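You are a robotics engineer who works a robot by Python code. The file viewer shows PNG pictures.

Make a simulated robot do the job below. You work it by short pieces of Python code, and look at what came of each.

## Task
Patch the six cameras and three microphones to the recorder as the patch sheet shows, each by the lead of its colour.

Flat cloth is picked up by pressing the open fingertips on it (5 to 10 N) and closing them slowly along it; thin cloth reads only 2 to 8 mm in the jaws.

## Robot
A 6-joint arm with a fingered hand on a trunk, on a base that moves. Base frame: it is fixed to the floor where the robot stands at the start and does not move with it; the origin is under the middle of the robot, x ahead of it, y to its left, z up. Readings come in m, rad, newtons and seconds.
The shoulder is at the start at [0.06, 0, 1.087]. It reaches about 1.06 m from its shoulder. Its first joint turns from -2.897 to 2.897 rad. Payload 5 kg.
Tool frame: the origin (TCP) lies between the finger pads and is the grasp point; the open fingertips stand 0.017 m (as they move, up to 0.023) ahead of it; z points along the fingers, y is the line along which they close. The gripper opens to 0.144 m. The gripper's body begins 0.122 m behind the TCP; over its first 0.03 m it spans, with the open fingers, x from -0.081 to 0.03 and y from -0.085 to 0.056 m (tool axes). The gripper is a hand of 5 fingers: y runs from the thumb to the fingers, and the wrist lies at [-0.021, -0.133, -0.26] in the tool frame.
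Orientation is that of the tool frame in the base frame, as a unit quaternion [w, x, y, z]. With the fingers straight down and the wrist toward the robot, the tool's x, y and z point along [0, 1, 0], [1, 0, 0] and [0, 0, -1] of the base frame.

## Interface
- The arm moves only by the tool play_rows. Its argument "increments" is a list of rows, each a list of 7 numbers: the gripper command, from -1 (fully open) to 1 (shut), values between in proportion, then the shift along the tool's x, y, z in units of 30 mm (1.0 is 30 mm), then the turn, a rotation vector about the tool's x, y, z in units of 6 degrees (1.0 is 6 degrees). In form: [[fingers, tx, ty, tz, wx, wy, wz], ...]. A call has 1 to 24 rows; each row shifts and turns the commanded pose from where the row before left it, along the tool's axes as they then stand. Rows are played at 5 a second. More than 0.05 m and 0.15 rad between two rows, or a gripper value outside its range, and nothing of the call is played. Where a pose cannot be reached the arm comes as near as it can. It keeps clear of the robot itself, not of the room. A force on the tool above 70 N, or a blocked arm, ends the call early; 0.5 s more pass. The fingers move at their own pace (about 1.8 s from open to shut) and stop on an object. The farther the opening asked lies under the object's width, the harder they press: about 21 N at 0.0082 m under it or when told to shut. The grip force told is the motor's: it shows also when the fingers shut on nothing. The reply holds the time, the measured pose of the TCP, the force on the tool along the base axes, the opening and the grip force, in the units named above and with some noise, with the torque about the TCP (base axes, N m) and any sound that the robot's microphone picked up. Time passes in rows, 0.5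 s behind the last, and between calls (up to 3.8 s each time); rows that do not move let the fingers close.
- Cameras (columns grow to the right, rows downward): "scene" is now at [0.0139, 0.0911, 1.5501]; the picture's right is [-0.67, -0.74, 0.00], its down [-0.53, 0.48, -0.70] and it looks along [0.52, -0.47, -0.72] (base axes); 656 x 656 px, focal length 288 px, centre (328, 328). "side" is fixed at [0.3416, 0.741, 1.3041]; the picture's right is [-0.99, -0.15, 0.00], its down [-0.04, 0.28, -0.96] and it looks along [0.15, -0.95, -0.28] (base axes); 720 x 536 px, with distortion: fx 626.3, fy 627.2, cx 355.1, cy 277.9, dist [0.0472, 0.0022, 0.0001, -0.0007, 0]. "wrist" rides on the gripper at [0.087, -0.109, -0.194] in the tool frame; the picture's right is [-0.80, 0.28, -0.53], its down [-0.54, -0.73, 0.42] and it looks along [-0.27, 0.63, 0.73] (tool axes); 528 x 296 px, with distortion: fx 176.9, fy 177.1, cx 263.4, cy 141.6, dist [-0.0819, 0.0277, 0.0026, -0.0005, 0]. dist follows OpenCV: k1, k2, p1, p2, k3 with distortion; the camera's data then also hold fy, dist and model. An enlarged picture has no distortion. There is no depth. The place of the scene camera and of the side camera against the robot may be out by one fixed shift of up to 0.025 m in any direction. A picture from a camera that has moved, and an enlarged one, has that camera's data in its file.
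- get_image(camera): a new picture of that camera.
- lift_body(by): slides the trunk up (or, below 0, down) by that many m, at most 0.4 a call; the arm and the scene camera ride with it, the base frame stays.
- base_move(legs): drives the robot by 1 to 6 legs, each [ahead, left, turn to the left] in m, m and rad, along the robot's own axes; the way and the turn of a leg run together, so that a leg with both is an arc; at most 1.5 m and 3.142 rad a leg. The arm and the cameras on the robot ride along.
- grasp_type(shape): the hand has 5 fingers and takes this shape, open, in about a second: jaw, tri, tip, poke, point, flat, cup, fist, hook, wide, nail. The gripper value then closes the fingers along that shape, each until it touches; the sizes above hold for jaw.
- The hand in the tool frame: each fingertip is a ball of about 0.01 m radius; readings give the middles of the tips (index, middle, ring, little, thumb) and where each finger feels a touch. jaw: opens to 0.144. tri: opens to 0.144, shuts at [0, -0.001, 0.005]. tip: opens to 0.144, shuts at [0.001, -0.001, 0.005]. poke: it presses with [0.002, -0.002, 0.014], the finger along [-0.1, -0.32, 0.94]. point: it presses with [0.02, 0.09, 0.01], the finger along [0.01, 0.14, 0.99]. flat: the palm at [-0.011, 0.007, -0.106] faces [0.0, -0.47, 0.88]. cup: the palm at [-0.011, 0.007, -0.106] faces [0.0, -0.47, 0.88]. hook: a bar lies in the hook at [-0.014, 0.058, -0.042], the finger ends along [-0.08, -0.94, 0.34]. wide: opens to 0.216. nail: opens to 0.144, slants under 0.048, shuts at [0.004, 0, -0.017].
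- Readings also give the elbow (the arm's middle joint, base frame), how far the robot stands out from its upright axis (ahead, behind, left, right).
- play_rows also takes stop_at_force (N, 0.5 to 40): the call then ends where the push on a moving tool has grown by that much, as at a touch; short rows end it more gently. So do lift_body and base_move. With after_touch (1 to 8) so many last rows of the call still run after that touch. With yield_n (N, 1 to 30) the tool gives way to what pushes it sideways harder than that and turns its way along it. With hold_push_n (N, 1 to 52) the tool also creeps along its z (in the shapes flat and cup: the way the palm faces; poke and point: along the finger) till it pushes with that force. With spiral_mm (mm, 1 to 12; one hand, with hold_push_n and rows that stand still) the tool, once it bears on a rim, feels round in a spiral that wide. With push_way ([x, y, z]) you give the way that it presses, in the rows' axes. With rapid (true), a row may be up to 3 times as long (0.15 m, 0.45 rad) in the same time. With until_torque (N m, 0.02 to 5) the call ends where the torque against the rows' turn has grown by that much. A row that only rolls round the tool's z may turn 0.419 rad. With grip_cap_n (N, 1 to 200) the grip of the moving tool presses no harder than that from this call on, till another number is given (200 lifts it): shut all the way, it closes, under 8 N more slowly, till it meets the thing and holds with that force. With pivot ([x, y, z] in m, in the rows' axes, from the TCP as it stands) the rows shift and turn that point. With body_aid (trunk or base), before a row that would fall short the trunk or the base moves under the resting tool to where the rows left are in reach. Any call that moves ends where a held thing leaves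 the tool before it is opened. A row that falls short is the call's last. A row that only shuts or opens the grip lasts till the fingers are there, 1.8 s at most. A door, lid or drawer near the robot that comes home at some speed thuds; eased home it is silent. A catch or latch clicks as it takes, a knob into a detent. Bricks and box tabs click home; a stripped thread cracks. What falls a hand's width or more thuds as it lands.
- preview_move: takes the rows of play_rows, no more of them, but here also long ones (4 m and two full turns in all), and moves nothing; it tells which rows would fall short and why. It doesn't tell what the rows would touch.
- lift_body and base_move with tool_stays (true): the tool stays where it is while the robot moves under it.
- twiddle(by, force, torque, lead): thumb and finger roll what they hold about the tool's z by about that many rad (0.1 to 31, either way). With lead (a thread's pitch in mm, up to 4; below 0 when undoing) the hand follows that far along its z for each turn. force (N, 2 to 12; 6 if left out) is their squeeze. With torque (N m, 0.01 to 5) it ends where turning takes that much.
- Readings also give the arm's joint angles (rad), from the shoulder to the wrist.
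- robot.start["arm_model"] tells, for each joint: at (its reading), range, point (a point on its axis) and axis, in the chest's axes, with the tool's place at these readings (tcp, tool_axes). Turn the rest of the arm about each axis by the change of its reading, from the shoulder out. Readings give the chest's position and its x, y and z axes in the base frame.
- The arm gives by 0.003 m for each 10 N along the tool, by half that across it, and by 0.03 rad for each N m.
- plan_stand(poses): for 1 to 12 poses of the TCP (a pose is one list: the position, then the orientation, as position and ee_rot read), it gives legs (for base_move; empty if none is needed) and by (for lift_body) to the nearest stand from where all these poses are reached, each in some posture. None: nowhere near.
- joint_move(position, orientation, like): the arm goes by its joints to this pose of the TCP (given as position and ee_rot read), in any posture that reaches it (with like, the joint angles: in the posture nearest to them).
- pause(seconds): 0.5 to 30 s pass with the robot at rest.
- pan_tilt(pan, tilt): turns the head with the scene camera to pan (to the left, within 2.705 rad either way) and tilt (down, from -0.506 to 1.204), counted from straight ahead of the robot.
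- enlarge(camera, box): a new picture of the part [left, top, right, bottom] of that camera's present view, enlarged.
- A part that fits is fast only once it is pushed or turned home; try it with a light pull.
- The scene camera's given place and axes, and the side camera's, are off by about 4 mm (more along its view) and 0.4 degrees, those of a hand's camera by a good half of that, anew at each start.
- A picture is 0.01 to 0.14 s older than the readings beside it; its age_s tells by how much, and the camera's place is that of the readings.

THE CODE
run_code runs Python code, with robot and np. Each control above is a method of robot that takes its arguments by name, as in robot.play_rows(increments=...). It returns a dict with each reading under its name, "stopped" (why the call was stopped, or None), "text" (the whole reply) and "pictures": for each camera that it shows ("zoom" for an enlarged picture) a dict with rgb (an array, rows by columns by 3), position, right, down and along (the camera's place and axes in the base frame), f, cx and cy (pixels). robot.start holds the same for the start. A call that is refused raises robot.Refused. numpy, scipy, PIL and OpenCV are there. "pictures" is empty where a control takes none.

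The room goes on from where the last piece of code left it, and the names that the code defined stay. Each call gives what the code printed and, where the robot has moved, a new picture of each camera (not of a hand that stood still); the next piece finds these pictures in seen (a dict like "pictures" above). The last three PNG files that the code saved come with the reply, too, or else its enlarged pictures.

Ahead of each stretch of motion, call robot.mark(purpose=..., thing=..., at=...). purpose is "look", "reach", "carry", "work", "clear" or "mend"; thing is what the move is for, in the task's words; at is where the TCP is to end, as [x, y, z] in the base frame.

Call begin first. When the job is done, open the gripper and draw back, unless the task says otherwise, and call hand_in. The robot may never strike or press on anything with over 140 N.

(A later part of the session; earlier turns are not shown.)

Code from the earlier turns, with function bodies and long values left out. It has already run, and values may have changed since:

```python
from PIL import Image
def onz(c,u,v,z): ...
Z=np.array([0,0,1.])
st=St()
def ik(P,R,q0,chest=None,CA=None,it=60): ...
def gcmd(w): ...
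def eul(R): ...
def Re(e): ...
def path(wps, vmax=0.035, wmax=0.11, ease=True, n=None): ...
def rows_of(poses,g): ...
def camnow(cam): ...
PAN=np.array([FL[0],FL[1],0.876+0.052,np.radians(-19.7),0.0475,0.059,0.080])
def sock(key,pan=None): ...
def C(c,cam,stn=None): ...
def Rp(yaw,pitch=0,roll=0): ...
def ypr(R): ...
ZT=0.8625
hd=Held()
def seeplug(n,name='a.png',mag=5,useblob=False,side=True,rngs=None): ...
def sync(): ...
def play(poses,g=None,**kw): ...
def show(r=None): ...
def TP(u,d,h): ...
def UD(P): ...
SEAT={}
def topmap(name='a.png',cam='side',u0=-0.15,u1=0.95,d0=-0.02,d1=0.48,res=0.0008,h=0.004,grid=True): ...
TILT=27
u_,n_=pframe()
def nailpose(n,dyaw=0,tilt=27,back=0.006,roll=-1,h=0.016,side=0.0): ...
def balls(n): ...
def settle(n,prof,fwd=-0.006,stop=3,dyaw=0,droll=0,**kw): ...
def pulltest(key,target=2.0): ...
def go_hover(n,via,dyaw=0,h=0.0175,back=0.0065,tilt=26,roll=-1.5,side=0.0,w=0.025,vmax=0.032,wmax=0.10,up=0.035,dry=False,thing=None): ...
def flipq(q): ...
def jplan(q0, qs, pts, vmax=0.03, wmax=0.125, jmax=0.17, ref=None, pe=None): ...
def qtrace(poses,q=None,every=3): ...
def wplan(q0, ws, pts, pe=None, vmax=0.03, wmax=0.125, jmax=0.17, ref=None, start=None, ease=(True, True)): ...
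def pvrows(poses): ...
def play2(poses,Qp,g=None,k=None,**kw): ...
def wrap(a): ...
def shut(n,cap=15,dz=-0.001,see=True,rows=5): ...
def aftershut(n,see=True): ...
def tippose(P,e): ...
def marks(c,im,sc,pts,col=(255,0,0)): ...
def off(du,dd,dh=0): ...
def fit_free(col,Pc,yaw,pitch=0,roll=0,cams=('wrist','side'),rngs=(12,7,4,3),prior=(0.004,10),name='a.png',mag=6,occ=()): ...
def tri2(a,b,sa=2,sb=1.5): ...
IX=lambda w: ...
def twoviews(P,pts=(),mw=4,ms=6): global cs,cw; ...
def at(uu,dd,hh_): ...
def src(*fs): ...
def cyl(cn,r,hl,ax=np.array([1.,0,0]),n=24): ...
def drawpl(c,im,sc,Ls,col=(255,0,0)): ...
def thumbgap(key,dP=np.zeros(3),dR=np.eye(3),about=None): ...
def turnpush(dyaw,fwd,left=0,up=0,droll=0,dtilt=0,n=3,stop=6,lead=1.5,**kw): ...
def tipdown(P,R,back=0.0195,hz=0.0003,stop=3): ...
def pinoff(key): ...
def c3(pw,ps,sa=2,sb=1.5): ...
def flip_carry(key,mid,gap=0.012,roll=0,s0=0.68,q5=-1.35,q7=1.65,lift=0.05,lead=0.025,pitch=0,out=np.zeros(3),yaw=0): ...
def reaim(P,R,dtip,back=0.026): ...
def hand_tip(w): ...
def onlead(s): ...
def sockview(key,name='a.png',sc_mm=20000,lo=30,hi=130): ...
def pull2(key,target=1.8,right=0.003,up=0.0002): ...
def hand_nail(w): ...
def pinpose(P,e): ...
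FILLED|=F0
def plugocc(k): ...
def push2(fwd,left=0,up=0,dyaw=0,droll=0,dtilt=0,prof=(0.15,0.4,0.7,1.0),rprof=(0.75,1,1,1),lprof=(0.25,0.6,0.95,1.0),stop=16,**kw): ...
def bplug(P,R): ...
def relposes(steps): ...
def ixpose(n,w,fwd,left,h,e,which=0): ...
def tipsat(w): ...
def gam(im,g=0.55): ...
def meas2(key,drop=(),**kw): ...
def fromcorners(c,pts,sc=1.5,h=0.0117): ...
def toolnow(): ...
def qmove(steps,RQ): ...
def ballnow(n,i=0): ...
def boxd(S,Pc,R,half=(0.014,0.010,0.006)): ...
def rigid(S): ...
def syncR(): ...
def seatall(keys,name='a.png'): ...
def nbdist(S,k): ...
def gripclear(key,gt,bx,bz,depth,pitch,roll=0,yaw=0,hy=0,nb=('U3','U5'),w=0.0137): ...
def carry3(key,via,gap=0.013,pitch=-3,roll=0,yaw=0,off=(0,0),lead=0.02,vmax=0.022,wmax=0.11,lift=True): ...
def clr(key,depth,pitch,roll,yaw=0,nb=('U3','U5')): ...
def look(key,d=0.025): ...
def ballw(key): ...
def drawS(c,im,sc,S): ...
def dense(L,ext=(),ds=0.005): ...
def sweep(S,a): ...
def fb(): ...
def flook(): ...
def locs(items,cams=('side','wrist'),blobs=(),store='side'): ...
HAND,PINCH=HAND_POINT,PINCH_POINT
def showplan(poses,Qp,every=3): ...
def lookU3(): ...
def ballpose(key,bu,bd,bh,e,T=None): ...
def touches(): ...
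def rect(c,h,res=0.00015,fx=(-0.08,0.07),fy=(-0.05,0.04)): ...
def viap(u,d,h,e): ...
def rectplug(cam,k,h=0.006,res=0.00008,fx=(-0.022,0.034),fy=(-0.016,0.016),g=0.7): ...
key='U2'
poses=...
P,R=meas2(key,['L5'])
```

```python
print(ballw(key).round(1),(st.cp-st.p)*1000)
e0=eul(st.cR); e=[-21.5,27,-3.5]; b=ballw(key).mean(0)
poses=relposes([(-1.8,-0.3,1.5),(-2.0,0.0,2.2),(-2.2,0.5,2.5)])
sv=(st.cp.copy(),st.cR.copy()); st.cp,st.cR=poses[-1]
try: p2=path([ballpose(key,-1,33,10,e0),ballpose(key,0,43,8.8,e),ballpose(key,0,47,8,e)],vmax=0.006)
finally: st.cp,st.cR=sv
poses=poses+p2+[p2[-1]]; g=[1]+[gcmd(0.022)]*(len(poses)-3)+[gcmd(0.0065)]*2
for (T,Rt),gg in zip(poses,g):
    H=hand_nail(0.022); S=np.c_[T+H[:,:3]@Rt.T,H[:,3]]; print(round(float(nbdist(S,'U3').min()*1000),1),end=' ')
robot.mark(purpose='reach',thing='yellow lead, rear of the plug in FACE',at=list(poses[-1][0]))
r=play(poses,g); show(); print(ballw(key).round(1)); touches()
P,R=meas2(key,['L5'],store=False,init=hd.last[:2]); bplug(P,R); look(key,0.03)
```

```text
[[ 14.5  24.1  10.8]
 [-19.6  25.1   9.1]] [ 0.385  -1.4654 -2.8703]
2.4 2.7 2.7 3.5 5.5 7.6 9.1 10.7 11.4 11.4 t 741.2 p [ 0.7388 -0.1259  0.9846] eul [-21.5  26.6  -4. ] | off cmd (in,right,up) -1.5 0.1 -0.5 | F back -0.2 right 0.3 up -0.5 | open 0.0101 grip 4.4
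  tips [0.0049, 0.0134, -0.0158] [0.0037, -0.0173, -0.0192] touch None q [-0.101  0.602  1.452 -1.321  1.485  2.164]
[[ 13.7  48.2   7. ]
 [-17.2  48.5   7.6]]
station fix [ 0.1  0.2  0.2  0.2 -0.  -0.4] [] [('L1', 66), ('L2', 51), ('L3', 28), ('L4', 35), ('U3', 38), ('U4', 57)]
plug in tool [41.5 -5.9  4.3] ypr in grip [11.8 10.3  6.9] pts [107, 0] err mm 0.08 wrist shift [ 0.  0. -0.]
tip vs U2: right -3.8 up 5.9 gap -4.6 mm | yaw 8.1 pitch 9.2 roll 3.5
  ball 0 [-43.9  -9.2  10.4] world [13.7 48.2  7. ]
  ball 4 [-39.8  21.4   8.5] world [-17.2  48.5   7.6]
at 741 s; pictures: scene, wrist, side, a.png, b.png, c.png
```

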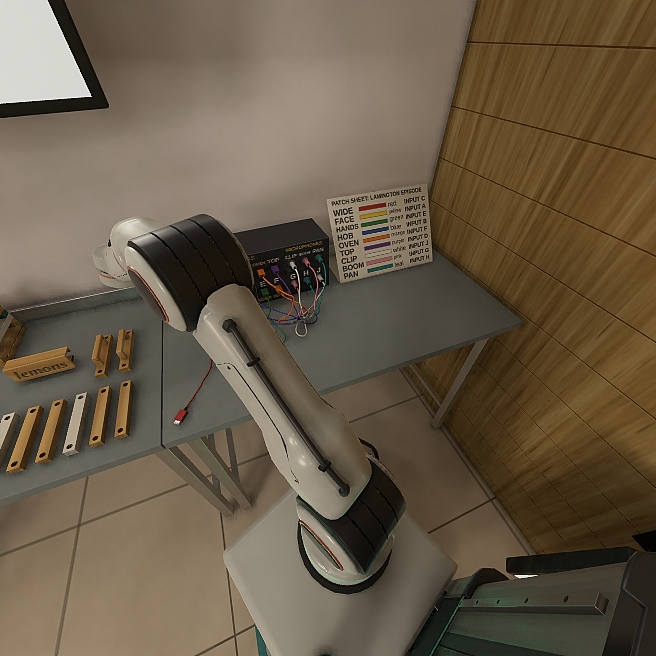

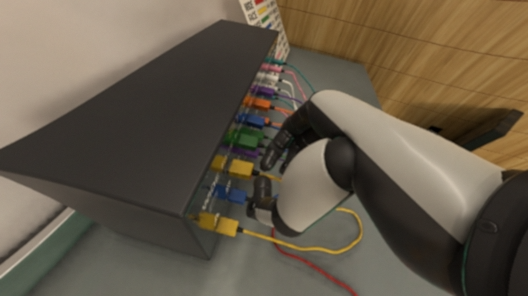

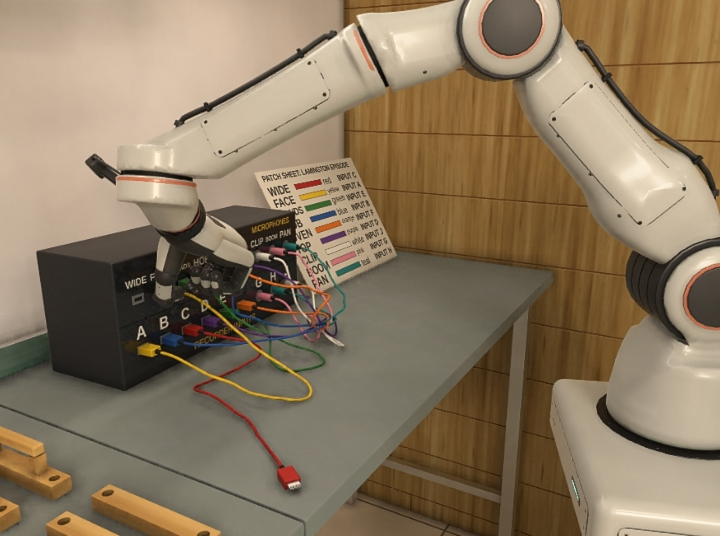

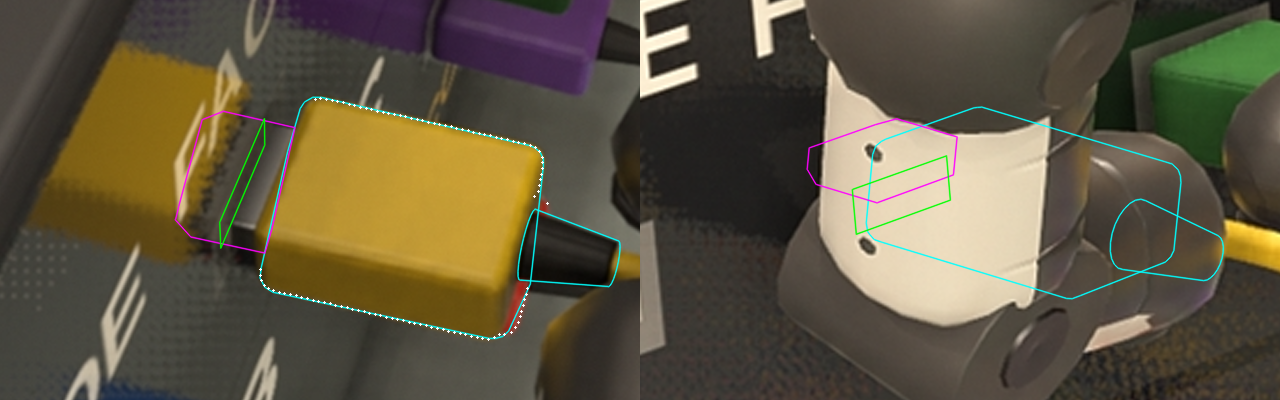

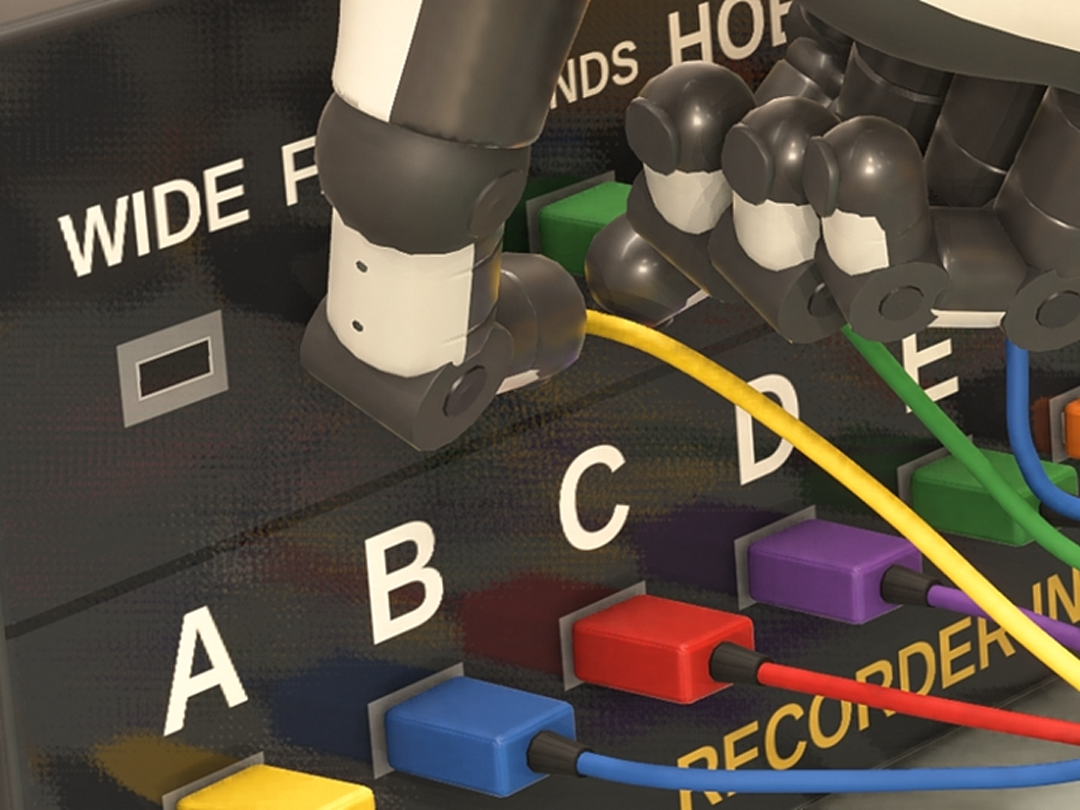

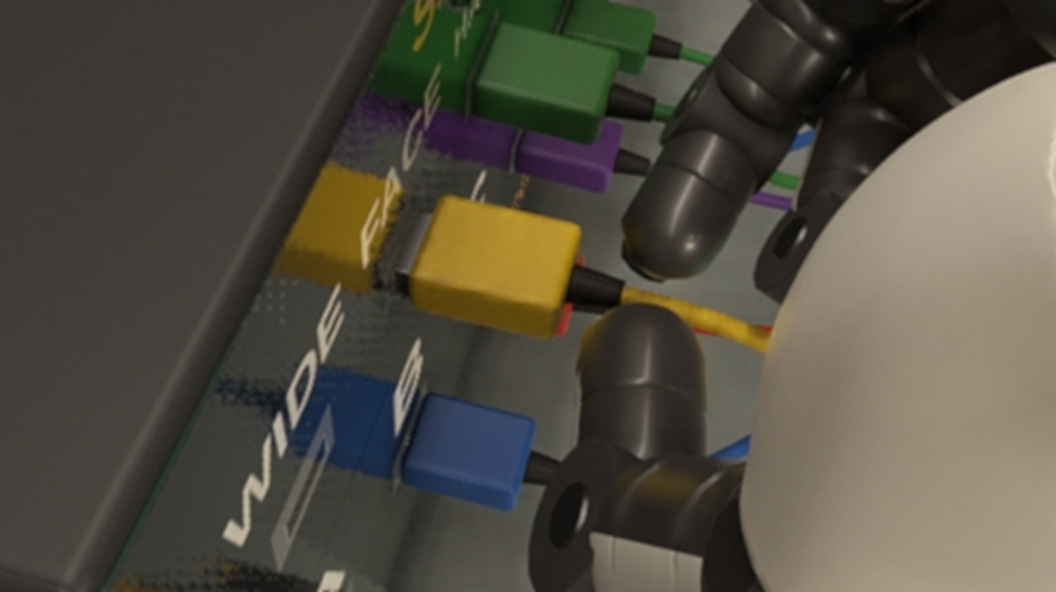

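```python
Image.fromarray(np.concatenate([rectplug('wrist',k,fx=(-0.012,0.06),fy=(-0.024,0.024),res=0.0001) for k in ('U3','U2')],0)).save('a.png')
```

```text
at 741 s; pictures: a.png
```

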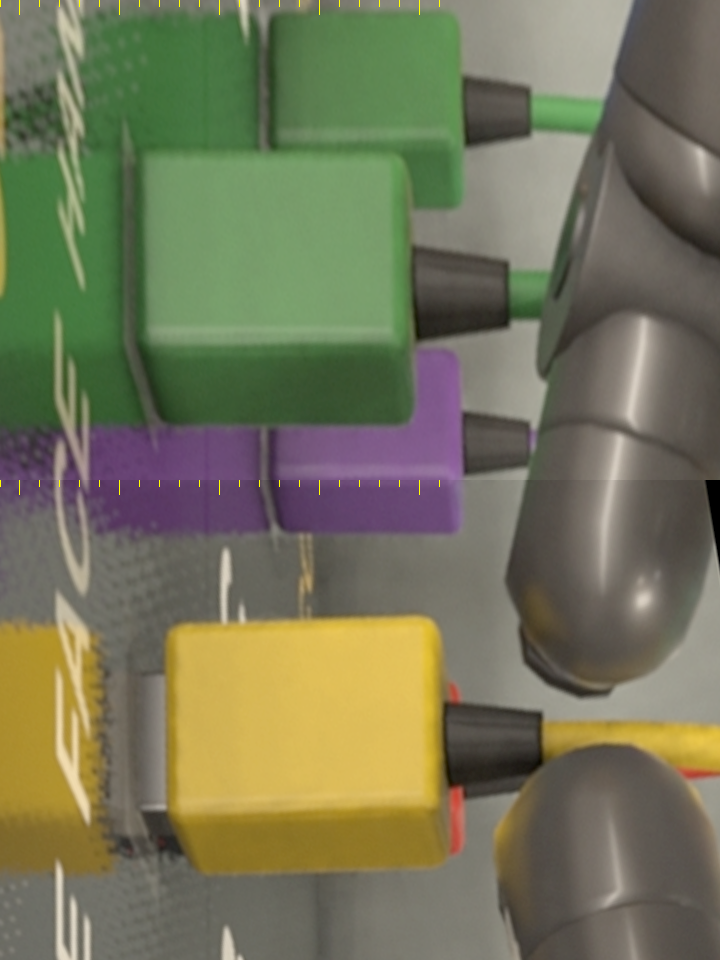

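```python
steps=[(0.8,1.4,0),(2.5,2.3,0),(4.5,2.3,0),(6.5,2.0,0),(8.5,1.5,0),(10.3,1.1,0),(12,0.9,0.2),(13.5,0.9,0.3),(14.8,0.9,0.3)]
poses=relposes(steps)
robot.mark(purpose='work',thing='yellow lead, press plug home in FACE',at=list(poses[-1][0]))
r=play(poses,gcmd(0.0065),stop_at_force=17); show(); print(ballw(key).round(1)); touches()
Image.fromarray(np.concatenate([rectplug('wrist',k,fx=(-0.012,0.06),fy=(-0.024,0.024),res=0.0001) for k in ('U3','U2')],0)).save('a.png')
```

```text
HEARD snap
t 743.5 p [ 0.7487 -0.1302  0.9851] eul [-21.5  26.6  -4. ] | off cmd (in,right,up) -5.6 -0.0 -0.3 | F back 14.5 right -0.4 up 1.5 | open 0.0075 grip 0.0
  tips [0.005, 0.0135, -0.0163] [0.0011, -0.0146, -0.0178] touch [None, None, None, None, [0.0078, -0.0076, -0.0071]] q [-0.093  0.632  1.403 -1.321  1.492  2.142]
[[ 14.6  37.6   8. ]
 [-13.7  39.6   5.8]]
touch 4 [-5.5 29.4 -0.3]
at 744 s; pictures: scene, wrist, side, a.png
```

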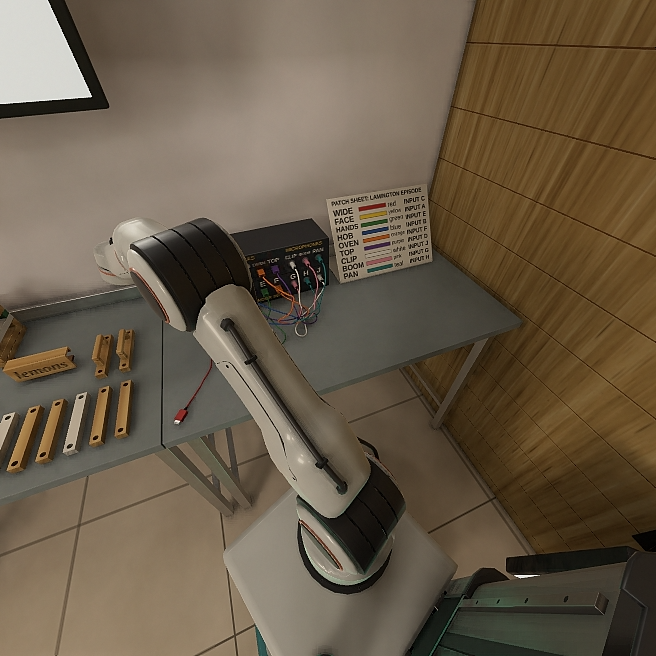

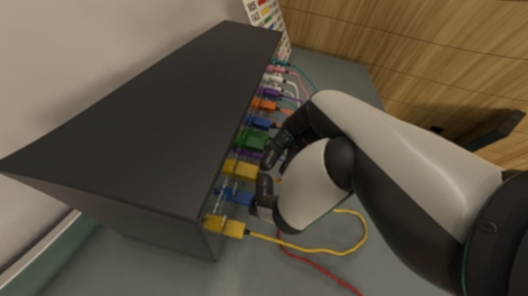

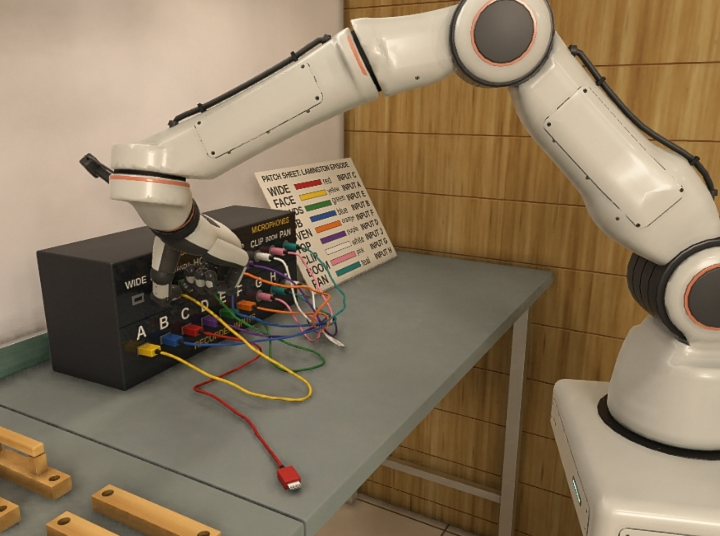

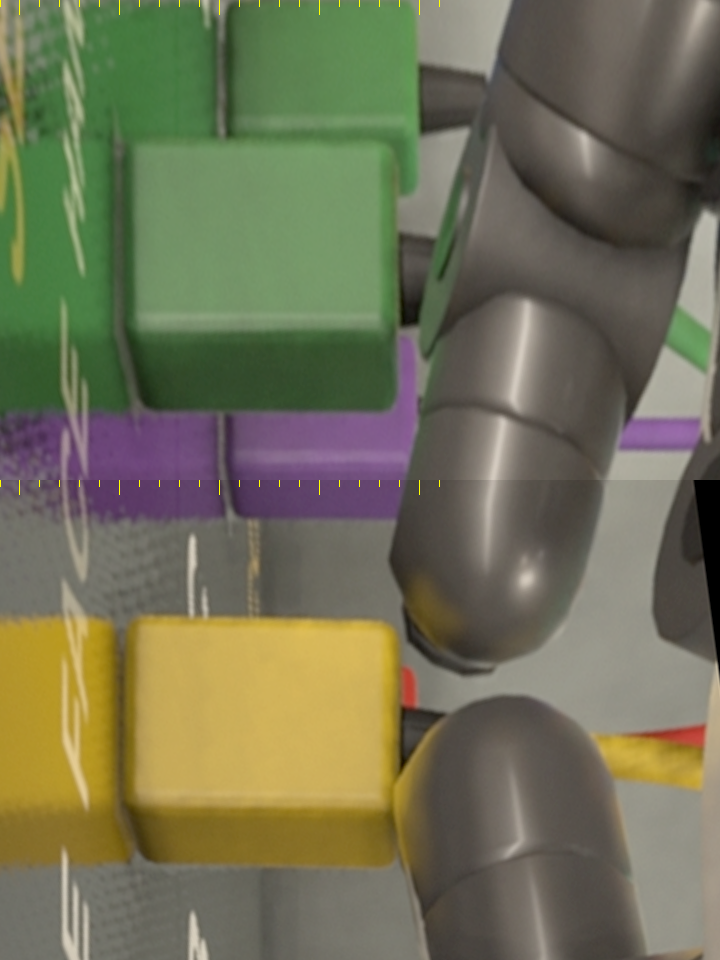

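```python
FILLED.add('U2'); SEAT['U2']=('yellow',sock('U2')-n_*0.0008,Rp(np.degrees(PAN[3]),0,0))
c0=C(camnow('side'),'side'); X=onz(c0,289,476,ZT+0.008); print(UD(X))
locs([('red1',(UD(X)[0],UD(X)[1],140))],cams=('side','scene'),blobs=('red1',))
topmap('b.png',u0=-0.3,u1=0.5,d0=0,d1=0.45,res=0.0008,cam='scene')
import inspect; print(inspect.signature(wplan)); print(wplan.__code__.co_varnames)
P,e=nailpose('red1',-3,h=.0135,back=.010,tilt=28,roll=-2.5); q,err=ik(P,Re(e),np.array([0.19,0.57,0,1.85,-1.95,-1.45,1.77])); print(q.round(2),err)
```

```text
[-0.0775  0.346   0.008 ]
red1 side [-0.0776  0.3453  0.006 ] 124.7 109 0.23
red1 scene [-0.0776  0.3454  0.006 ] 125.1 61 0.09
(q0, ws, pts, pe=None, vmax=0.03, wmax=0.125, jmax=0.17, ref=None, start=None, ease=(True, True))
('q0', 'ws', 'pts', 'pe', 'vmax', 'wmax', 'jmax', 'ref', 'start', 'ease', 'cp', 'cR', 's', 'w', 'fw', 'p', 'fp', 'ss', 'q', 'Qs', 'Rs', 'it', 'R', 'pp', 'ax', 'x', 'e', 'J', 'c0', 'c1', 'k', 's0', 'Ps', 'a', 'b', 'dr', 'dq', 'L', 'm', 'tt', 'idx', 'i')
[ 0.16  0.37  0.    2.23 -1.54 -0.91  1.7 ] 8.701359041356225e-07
at 744 s; pictures: a.png, b.png
```

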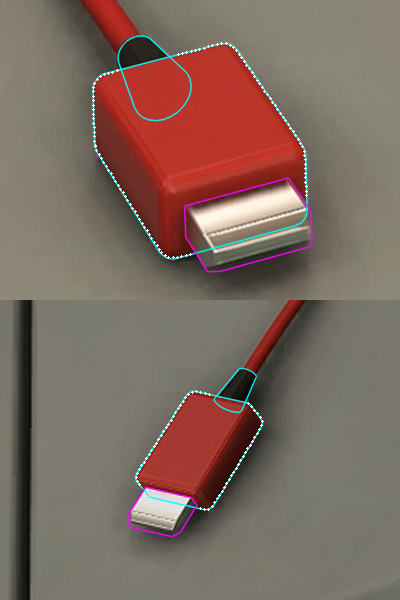

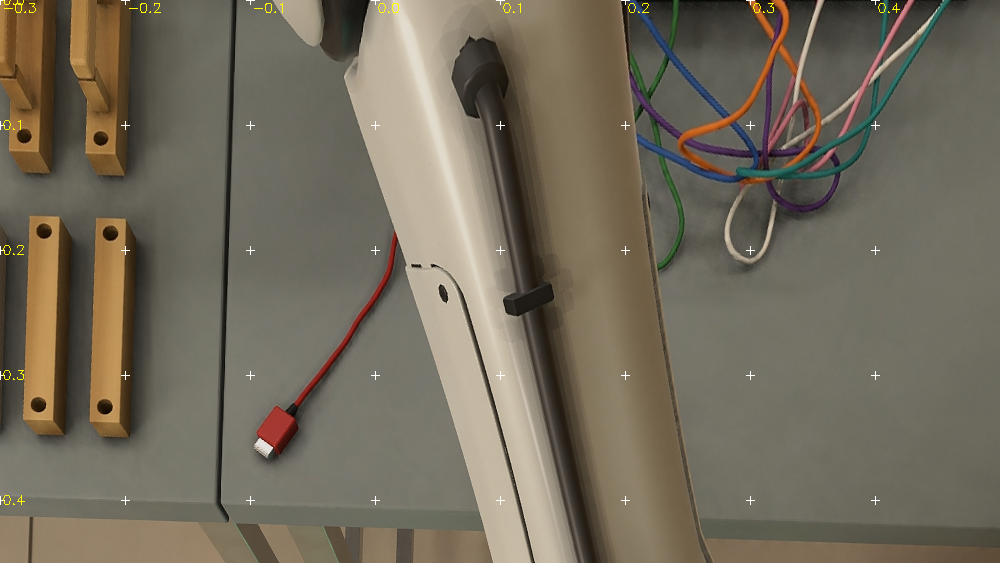

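```python
sync(); e0=eul(st.cR)
pre=[ballpose('U2',0.5,42,8.2,e0),ballpose('U2',0,51,12,e0),ballpose('U2',-2,63,26,e0)]; pre=[(p,Re(e)) for p,e in pre]
Ph,eh=nailpose('red1',-3,h=.020,back=.0105,tilt=28,roll=-2.8); Rh=Re(eh); P1=Ph+Z*0.035
qg,err=ik(P1,Rh,np.array([0.16,0.37,0,2.23,-1.54,-0.91,1.7])); print(qg.round(2),err)
q0,_=ik(pre[-1][0],pre[-1][1],st.q); pin0=pre[-1][0]+pre[-1][1]@PINCH
def mk(s0,q5,q7,mids):
    poses,Qp=wplan(q0,[(s0,(q5,0.0,q7)),(1.0,qg[4:7])],mids+[(1.0,P1+Rh@PINCH)],pe=(P1,Rh),start=pre[-1],ease=(False,False))
    post=[(Ph+Z*h,Rh) for h in (0.018,0.007,0.0018,0)]
    return pre+poses+post,np.r_[[q0]*3,Qp,[qg]*4]
poses,Qp=mk(0.6,-1.4,1.85,[(0.2,TP(0.06,0.125,0.19)),(0.6,TP(-0.02,0.27,0.16))])
showplan(poses,Qp,2); print(len(poses)); 
rows=np.array(rows_of(poses,[0]*len(poses))); print(np.linalg.norm(rows[:,4:],axis=1).max()*np.radians(6),np.linalg.norm(rows[:,1:4],axis=1).max()*0.03); print(pvrows(poses[:24]))
```

```text
[ 0.17  0.26  0.    2.24 -1.61 -0.94  1.84] 1.0845717802081447e-05
0 [0.088 0.043 0.142] [-22.  27.  -3.] [-0.11  0.55  1.49 -1.32  1.5   2.16] box 32 plugs 7 table 131 sheet 999
2 [0.086 0.064 0.16 ] [-22.  27.  -3.] [-0.11  0.55  1.49 -1.32  1.5   2.16] box 53 plugs 28 table 149 sheet 999
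4 [0.077 0.086 0.176] [-7. 25. -5.] [-0.12  0.39  1.69 -1.32  1.3   2.1 ] box 74 plugs 49 table 165 sheet 999
6 [0.067 0.11  0.188] [ 7. 24. -7.] [-0.13  0.24  1.86 -1.32  1.1   2.04] box 88 plugs 71 table 176 sheet 999
8 [0.054 0.138 0.19 ] [22. 22. -8.] [-0.12  0.11  2.02 -1.33  0.89  1.99] box 104 plugs 91 table 177 sheet 999
10 [0.037 0.171 0.186] [36. 21. -9.] [-0.11 -0.    2.17 -1.35  0.68  1.94] box 124 plugs 112 table 174 sheet 999
12 [0.017 0.208 0.18 ] [ 50.  20. -10.] [-0.1  -0.11  2.31 -1.36  0.45  1.89] box 151 plugs 141 table 167 sheet 999
14 [-0.004  0.245  0.17 ] [ 64.  19. -11.] [-0.07 -0.19  2.42 -1.38  0.21  1.86] box 180 plugs 172 table 157 sheet 999
16 [-0.025  0.277  0.156] [ 78.  20. -11.] [-0.01 -0.21  2.48 -1.41 -0.07  1.85] box 208 plugs 197 table 143 sheet 999
18 [-0.042  0.302  0.133] [91. 21. -9.] [ 0.07 -0.15  2.48 -1.46 -0.36  1.84] box 234 plugs 213 table 120 sheet 999
20 [-0.056  0.321  0.103] [103.  23.  -6.] [ 0.12 -0.02  2.42 -1.52 -0.61  1.84] box 247 plugs 219 table 92 sheet 999
22 [-0.067  0.333  0.071] [115.  26.  -3.] [ 0.16  0.17  2.31 -1.58 -0.84  1.84] box 244 plugs 214 table 60 sheet 999
24 [-0.071  0.337  0.038] [122.  28.  -3.] [ 0.17  0.26  2.24 -1.61 -0.94  1.84] box 241 plugs 208 table 28 sheet 999
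26 [-0.071  0.337  0.022] [122.  28.  -3.] [ 0.17  0.26  2.24 -1.61 -0.94  1.84] box 241 plugs 207 table 11 sheet 999
27 [-0.071  0.337  0.02 ] [122.  28.  -3.] [ 0.17  0.26  2.24 -1.61 -0.94  1.84] box 241 plugs 207 table 10 sheet 999
28
0.12369293851267255 0.02251563103438768
would fall short: row 17, 18, 19, 20, 21 (row 17: the arm can't take that pose from this posture; short by 0.01 m and 0.07 rad; another posture of the arm reaches the last pose; with body_aid the robot looks for a place from which the rows are in reach)
at 744 s; pictures: scene, wrist, side
```

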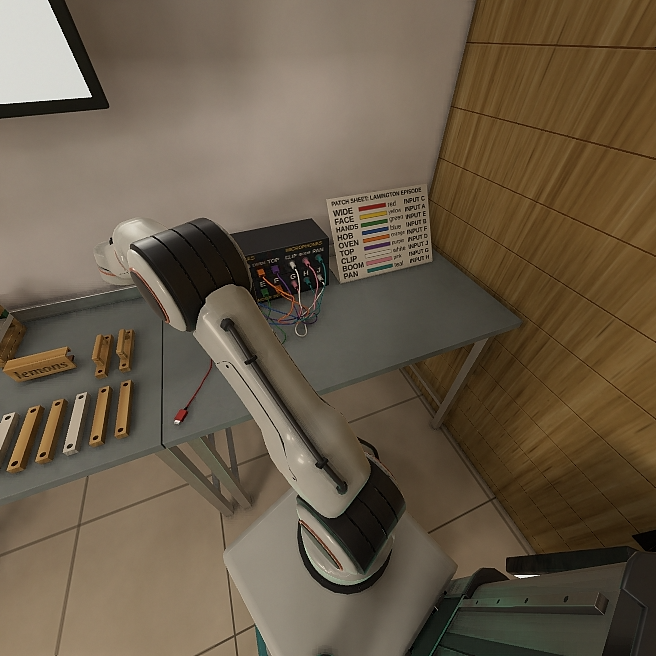

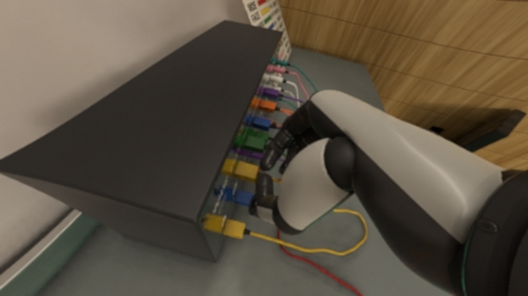

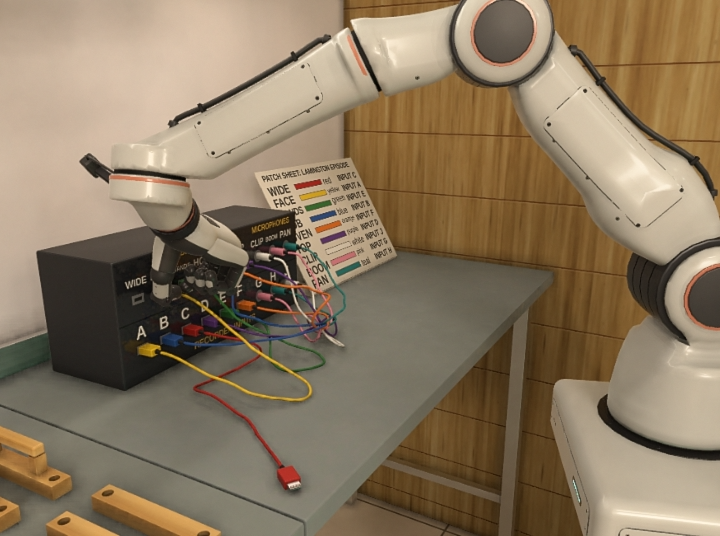

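```python
for s0,q5,q7,mids in ((0.58,-1.4,1.85,[(0.2,TP(0.045,0.11,0.185)),(0.58,TP(-0.04,0.21,0.13))]),(0.58,-1.35,1.7,[(0.2,TP(0.045,0.11,0.185)),(0.58,TP(-0.045,0.20,0.12))]),(0.6,-1.45,1.9,[(0.2,TP(0.04,0.11,0.18)),(0.6,TP(-0.05,0.20,0.12))])):
    poses,Qp=mk(s0,q5,q7,mids); print(len(poses),Qp[:,3].max().round(2),Qp[:,1].min().round(2),pvrows(poses[:24])[:200])
    showplan(poses,Qp,4)
```

```text
28 2.32 0.03 every row is in reach
0 [0.088 0.043 0.142] [-22.  27.  -3.] [-0.11  0.55  1.49 -1.32  1.5   2.16] box 32 plugs 7 table 131 sheet 999
4 [0.072 0.079 0.173] [-7. 25. -5.] [-0.13  0.41  1.66 -1.32  1.31  2.1 ] box 67 plugs 42 table 162 sheet 999
8 [0.04  0.115 0.185] [21. 23. -8.] [-0.13  0.19  1.95 -1.33  0.9   1.99] box 82 plugs 72 table 172 sheet 999
12 [-0.002  0.16   0.164] [49. 19. -9.] [-0.09  0.06  2.16 -1.36  0.46  1.9 ] box 100 plugs 102 table 152 sheet 999
16 [-0.044  0.217  0.126] [76. 19. -8.] [-0.01  0.03  2.29 -1.41 -0.06  1.85] box 148 plugs 144 table 114 sheet 999
20 [-0.067  0.286  0.085] [102.  23.  -5.] [ 0.11  0.12  2.31 -1.51 -0.6   1.84] box 213 plugs 183 table 74 sheet 999
24 [-0.071  0.337  0.038] [122.  28.  -3.] [ 0.17  0.26  2.24 -1.61 -0.94  1.84] box 241 plugs 208 table 28 sheet 999
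27 [-0.071  0.337  0.02 ] [122.  28.  -3.] [ 0.17  0.26  2.24 -1.61 -0.94  1.84] box 241 plugs 207 table 10 sheet 999
28 2.29 0.08 every row is in reach
0 [0.088 0.043 0.142] [-22.  27.  -3.] [-0.11  0.55  1.49 -1.32  1.5   2.16] box 32 plugs 7 table 131 sheet 999
4 [0.074 0.078 0.172] [-7. 24. -6.] [-0.12  0.42  1.64 -1.32  1.33  2.07] box 66 plugs 41 table 161 sheet 999
8 [0.044 0.111 0.185] [22. 20. -9.] [-0.12  0.21  1.91 -1.32  0.95  1.91] box 77 plugs 69 table 172 sheet 999
12 [0.003 0.149 0.165] [ 50.  15. -10.] [-0.1   0.09  2.1  -1.33  0.53  1.77] box 89 plugs 94 table 152 sheet 999
16 [-0.044  0.199  0.121] [77. 15. -9.] [-0.03  0.08  2.23 -1.35  0.01  1.7 ] box 133 plugs 131 table 108 sheet 999
20 [-0.069  0.273  0.081] [104.  20.  -6.] [ 0.1   0.14  2.29 -1.47 -0.56  1.74] box 201 plugs 172 table 70 sheet 999
24 [-0.071  0.337  0.038] [122.  28.  -3.] [ 0.17  0.26  2.24 -1.61 -0.94  1.84] box 241 plugs 208 table 28 sheet 999
27 [-0.071  0.337  0.02 ] [122.  28.  -3.] [ 0.17  0.26  2.24 -1.61 -0.94  1.84] box 241 plugs 207 table 10 sheet 999
28 2.27 0.08 every row is in reach
0 [0.088 0.043 0.142] [-22.  27.  -3.] [-0.11  0.55  1.49 -1.32  1.5   2.16] box 32 plugs 7 table 131 sheet 999
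4 [0.069 0.081 0.171] [-7. 26. -5.] [-0.14  0.41  1.67 -1.33  1.31  2.12] box 69 plugs 42 table 160 sheet 999
8 [0.032 0.118 0.179] [22. 23. -8.] [-0.14  0.19  1.96 -1.36  0.9   2.03] box 83 plugs 72 table 167 sheet 999
12 [-0.013  0.157  0.155] [49. 20. -9.] [-0.11  0.09  2.15 -1.4   0.45  1.96] box 97 plugs 100 table 143 sheet 999
16 [-0.053  0.205  0.117] [76. 19. -7.] [-0.02  0.09  2.24 -1.46 -0.05  1.9 ] box 139 plugs 138 table 105 sheet 999
20 [-0.071  0.276  0.081] [102.  22.  -4.] [ 0.1   0.15  2.27 -1.54 -0.58  1.85] box 203 plugs 174 table 70 sheet 999
24 [-0.071  0.337  0.038] [122.  28.  -3.] [ 0.17  0.26  2.24 -1.61 -0.94  1.84] box 241 plugs 208 table 28 sheet 999
27 [-0.071  0.337  0.02 ] [122.  28.  -3.] [ 0.17  0.26  2.24 -1.61 -0.94  1.84] box 241 plugs 207 table 10 sheet 999
at 744 s; pictures: scene, wrist, side
```

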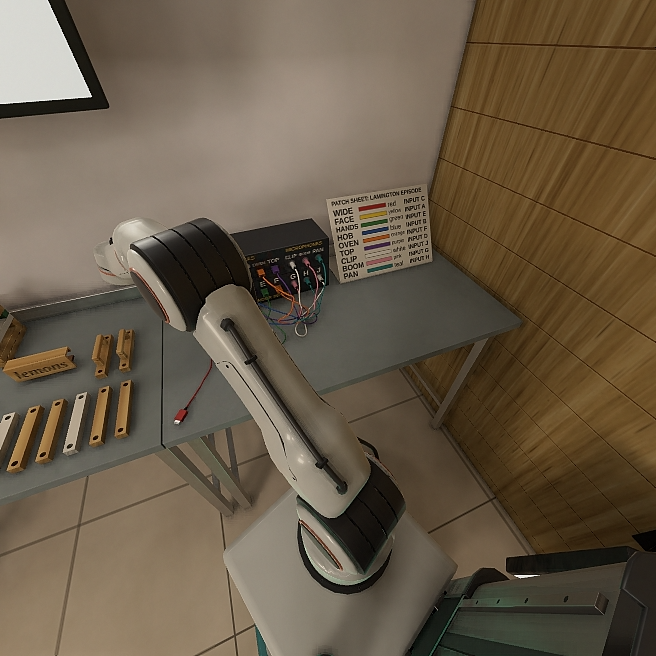

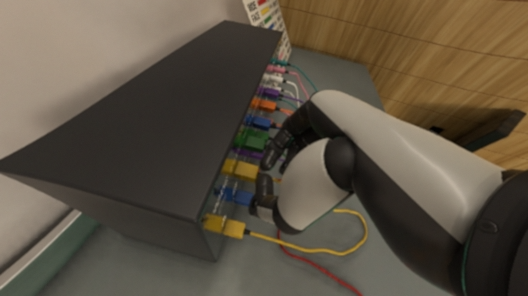

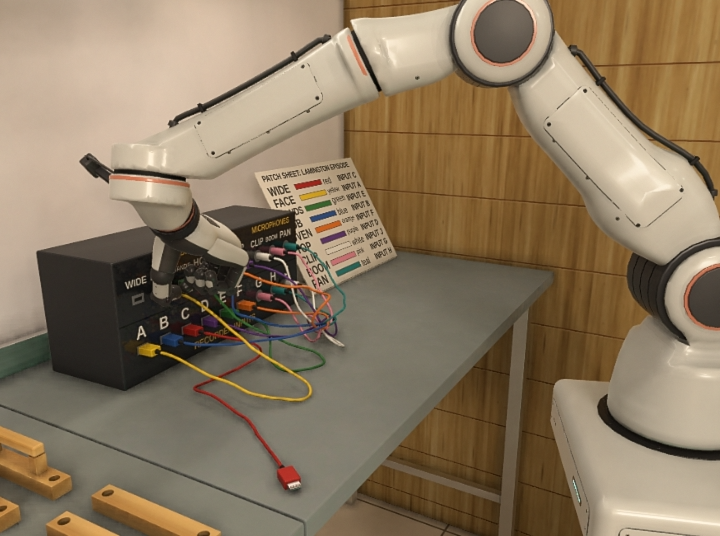

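```python
robot.mark(purpose='reach',thing='red lead, second plug',at=list(Ph))
r=play2(poses,Qp,gcmd(0.024)); key='U1'
seeplug('red1'); seatall(['U2','U3','L1'],name='b.png')
```

```text
after row 24 q [ 0.16  0.26  2.24 -1.62 -0.94  1.84] off plan 0.01 None
t 750.9 p [0.5136 0.127  0.8626] eul [121.3  27.9  -2.6] | off cmd (in,right,up) 0.3 -0.5 -0.7 | F back -0.1 right 0.4 up 0.0 | open 0.0265 grip 0.0
  tips [0.0026, 0.0214, -0.0163] [0.0025, -0.0225, -0.0187] touch None q [ 0.164  0.347  2.241 -1.539 -0.911  1.71 ]
red1 moved [-1.2 -0.4  0. ] yaw 124.7 pts 81 err 0.21
   index ball from plug middle (fwd,left,over table) [-12.5 -23.6  19.4]
   thumb ball from plug middle (fwd,left,over table) [-10.2  20.3  19.7]
U2 yellow gap to panel 0.8 mm, right 0.0 up 0.2, yaw -1.1 pitch -0.3 roll -1.6 [103]
U3 green gap to panel 0.6 mm, right 0.0 up 0.2, yaw -0.5 pitch 0.4 roll -1.4 [97]
L1 yellow gap to panel 1.1 mm, right 0.0 up 0.2, yaw -0.9 pitch -1.7 roll -1.1 [105]
at 751 s; pictures: scene, wrist, side, a.png, b.png
```

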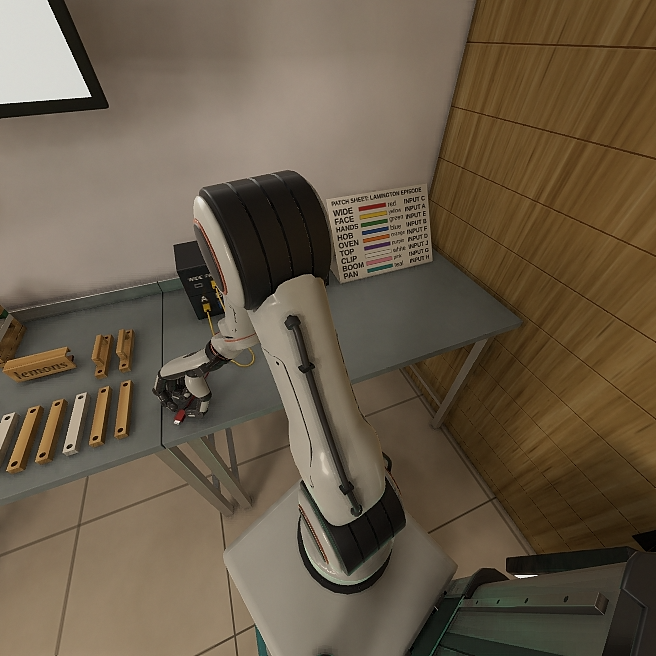

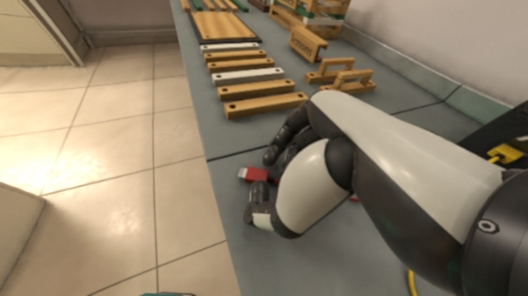

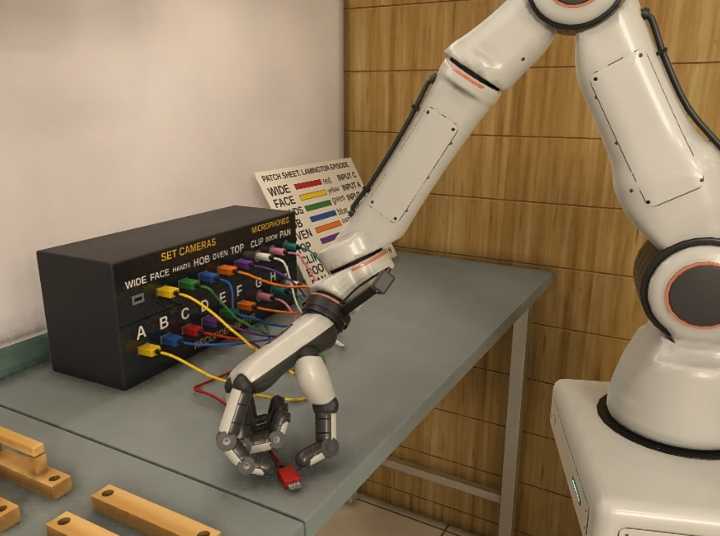

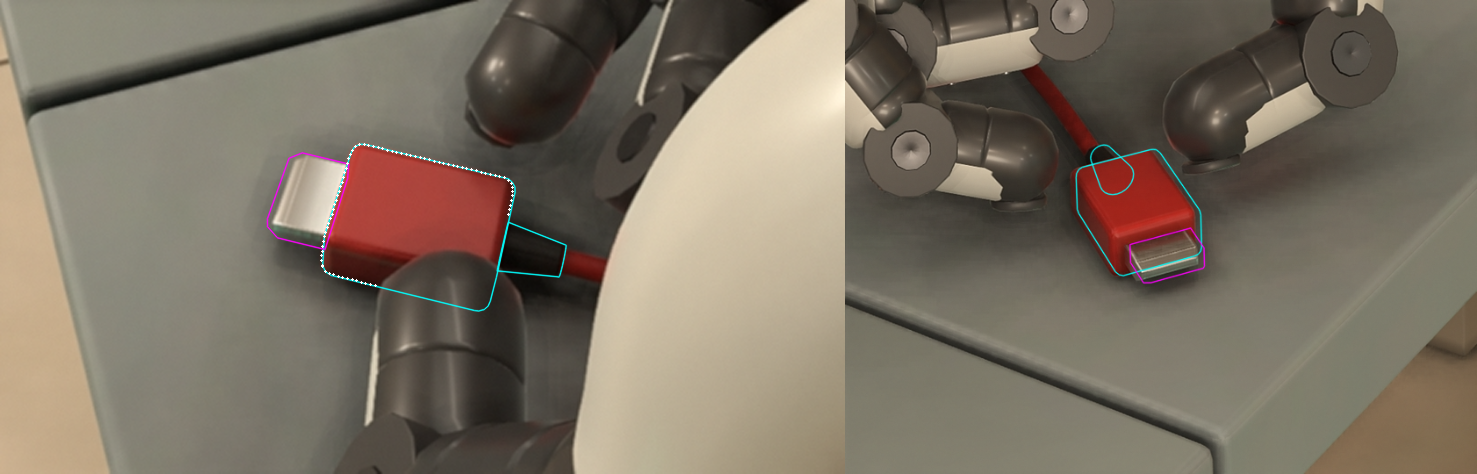

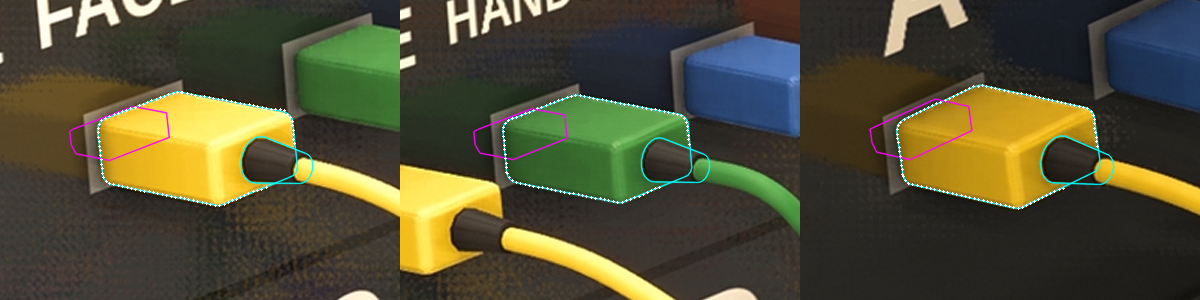

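```python
settle('red1',[(None,.0168),(None,.0148),(None,.0136),(None,.0131)],fwd=-.010,droll=-0.8,dyaw=0.5)
b=np.array(balls('red1'))*1000
if abs(b[:,1].mean())<2.5 and b[:,2].max()<16.5:
    shut('red1',cap=15,dz=-0.0008,rows=6); print(np.round(np.array(balls('red1'))*1000,1))
    print(hd.col,hd.p,ypr(Re([0,TILT,0])@hd.R))
    for pitch,roll in ((0,0),(-1,-1.0)): print(pitch,roll,[clr('U1',dp,pitch,roll,nb=('U2',)) for dp in (0.005,0.010)])
```

```text
t 751.9 p [0.5118 0.1275 0.8558] eul [121.6  28.1  -3.1] | off cmd (in,right,up) 0.4 -0.8 -1.2 | F back -0.9 right -0.4 up -0.8 | open 0.0265 grip 0.0
  tips [0.0026, 0.0214, -0.0163] [0.0025, -0.0225, -0.0187] touch None q [ 0.168  0.361  2.248 -1.511 -0.915  1.674]
balls [[-11.2, -22.3, 12.7], [-8.8, 21.6, 12.7]]
t 753.9 p [0.5106 0.1274 0.8569] eul [121.6  28.   -3.1] | off cmd (in,right,up) -0.7 -0.3 0.7 | F back -0.2 right -0.1 up 1.4 | open 0.0148 grip 7.5
  tips [0.0042, 0.0155, -0.0157] [0.0032, -0.0199, -0.0175] touch [[0.0036, 0.0091, -0.016], None, None, None, [0.0033, -0.0132, -0.0163]] q [ 0.168  0.363  2.25  -1.511 -0.913  1.67 ]
red1 moved [-0.3 -0.8  0. ] yaw 124.2 pts 61 err 0.27
   index ball from plug middle (fwd,left,over table) [ -7.7 -16.5  13.8]
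   thumb ball from plug middle (fwd,left,over table) [-6.9 19.  13.2]
touch 0 [-119.1  334.1 -121.6]
touch 4 [-102.   348.3 -122.5]
plug in tool [19.  -2.8  0. ]
[[ -7.7 -16.5  13.8]
 [ -6.9  19.   13.2]]
red [ 0.019  -0.0028  0.    ] [ 4.0528 -0.8262  2.8214]
0 0 [([3.1], [-21.6, 28.0, -3.1]), ([1.1], [-21.6, 28.0, -3.1])]
-1 -1.0 [([3.8], [-21.0, 27.0, -4.3]), ([2.4], [-21.0, 27.0, -4.3])]
at 754 s; pictures: scene, wrist, side, a.png
```

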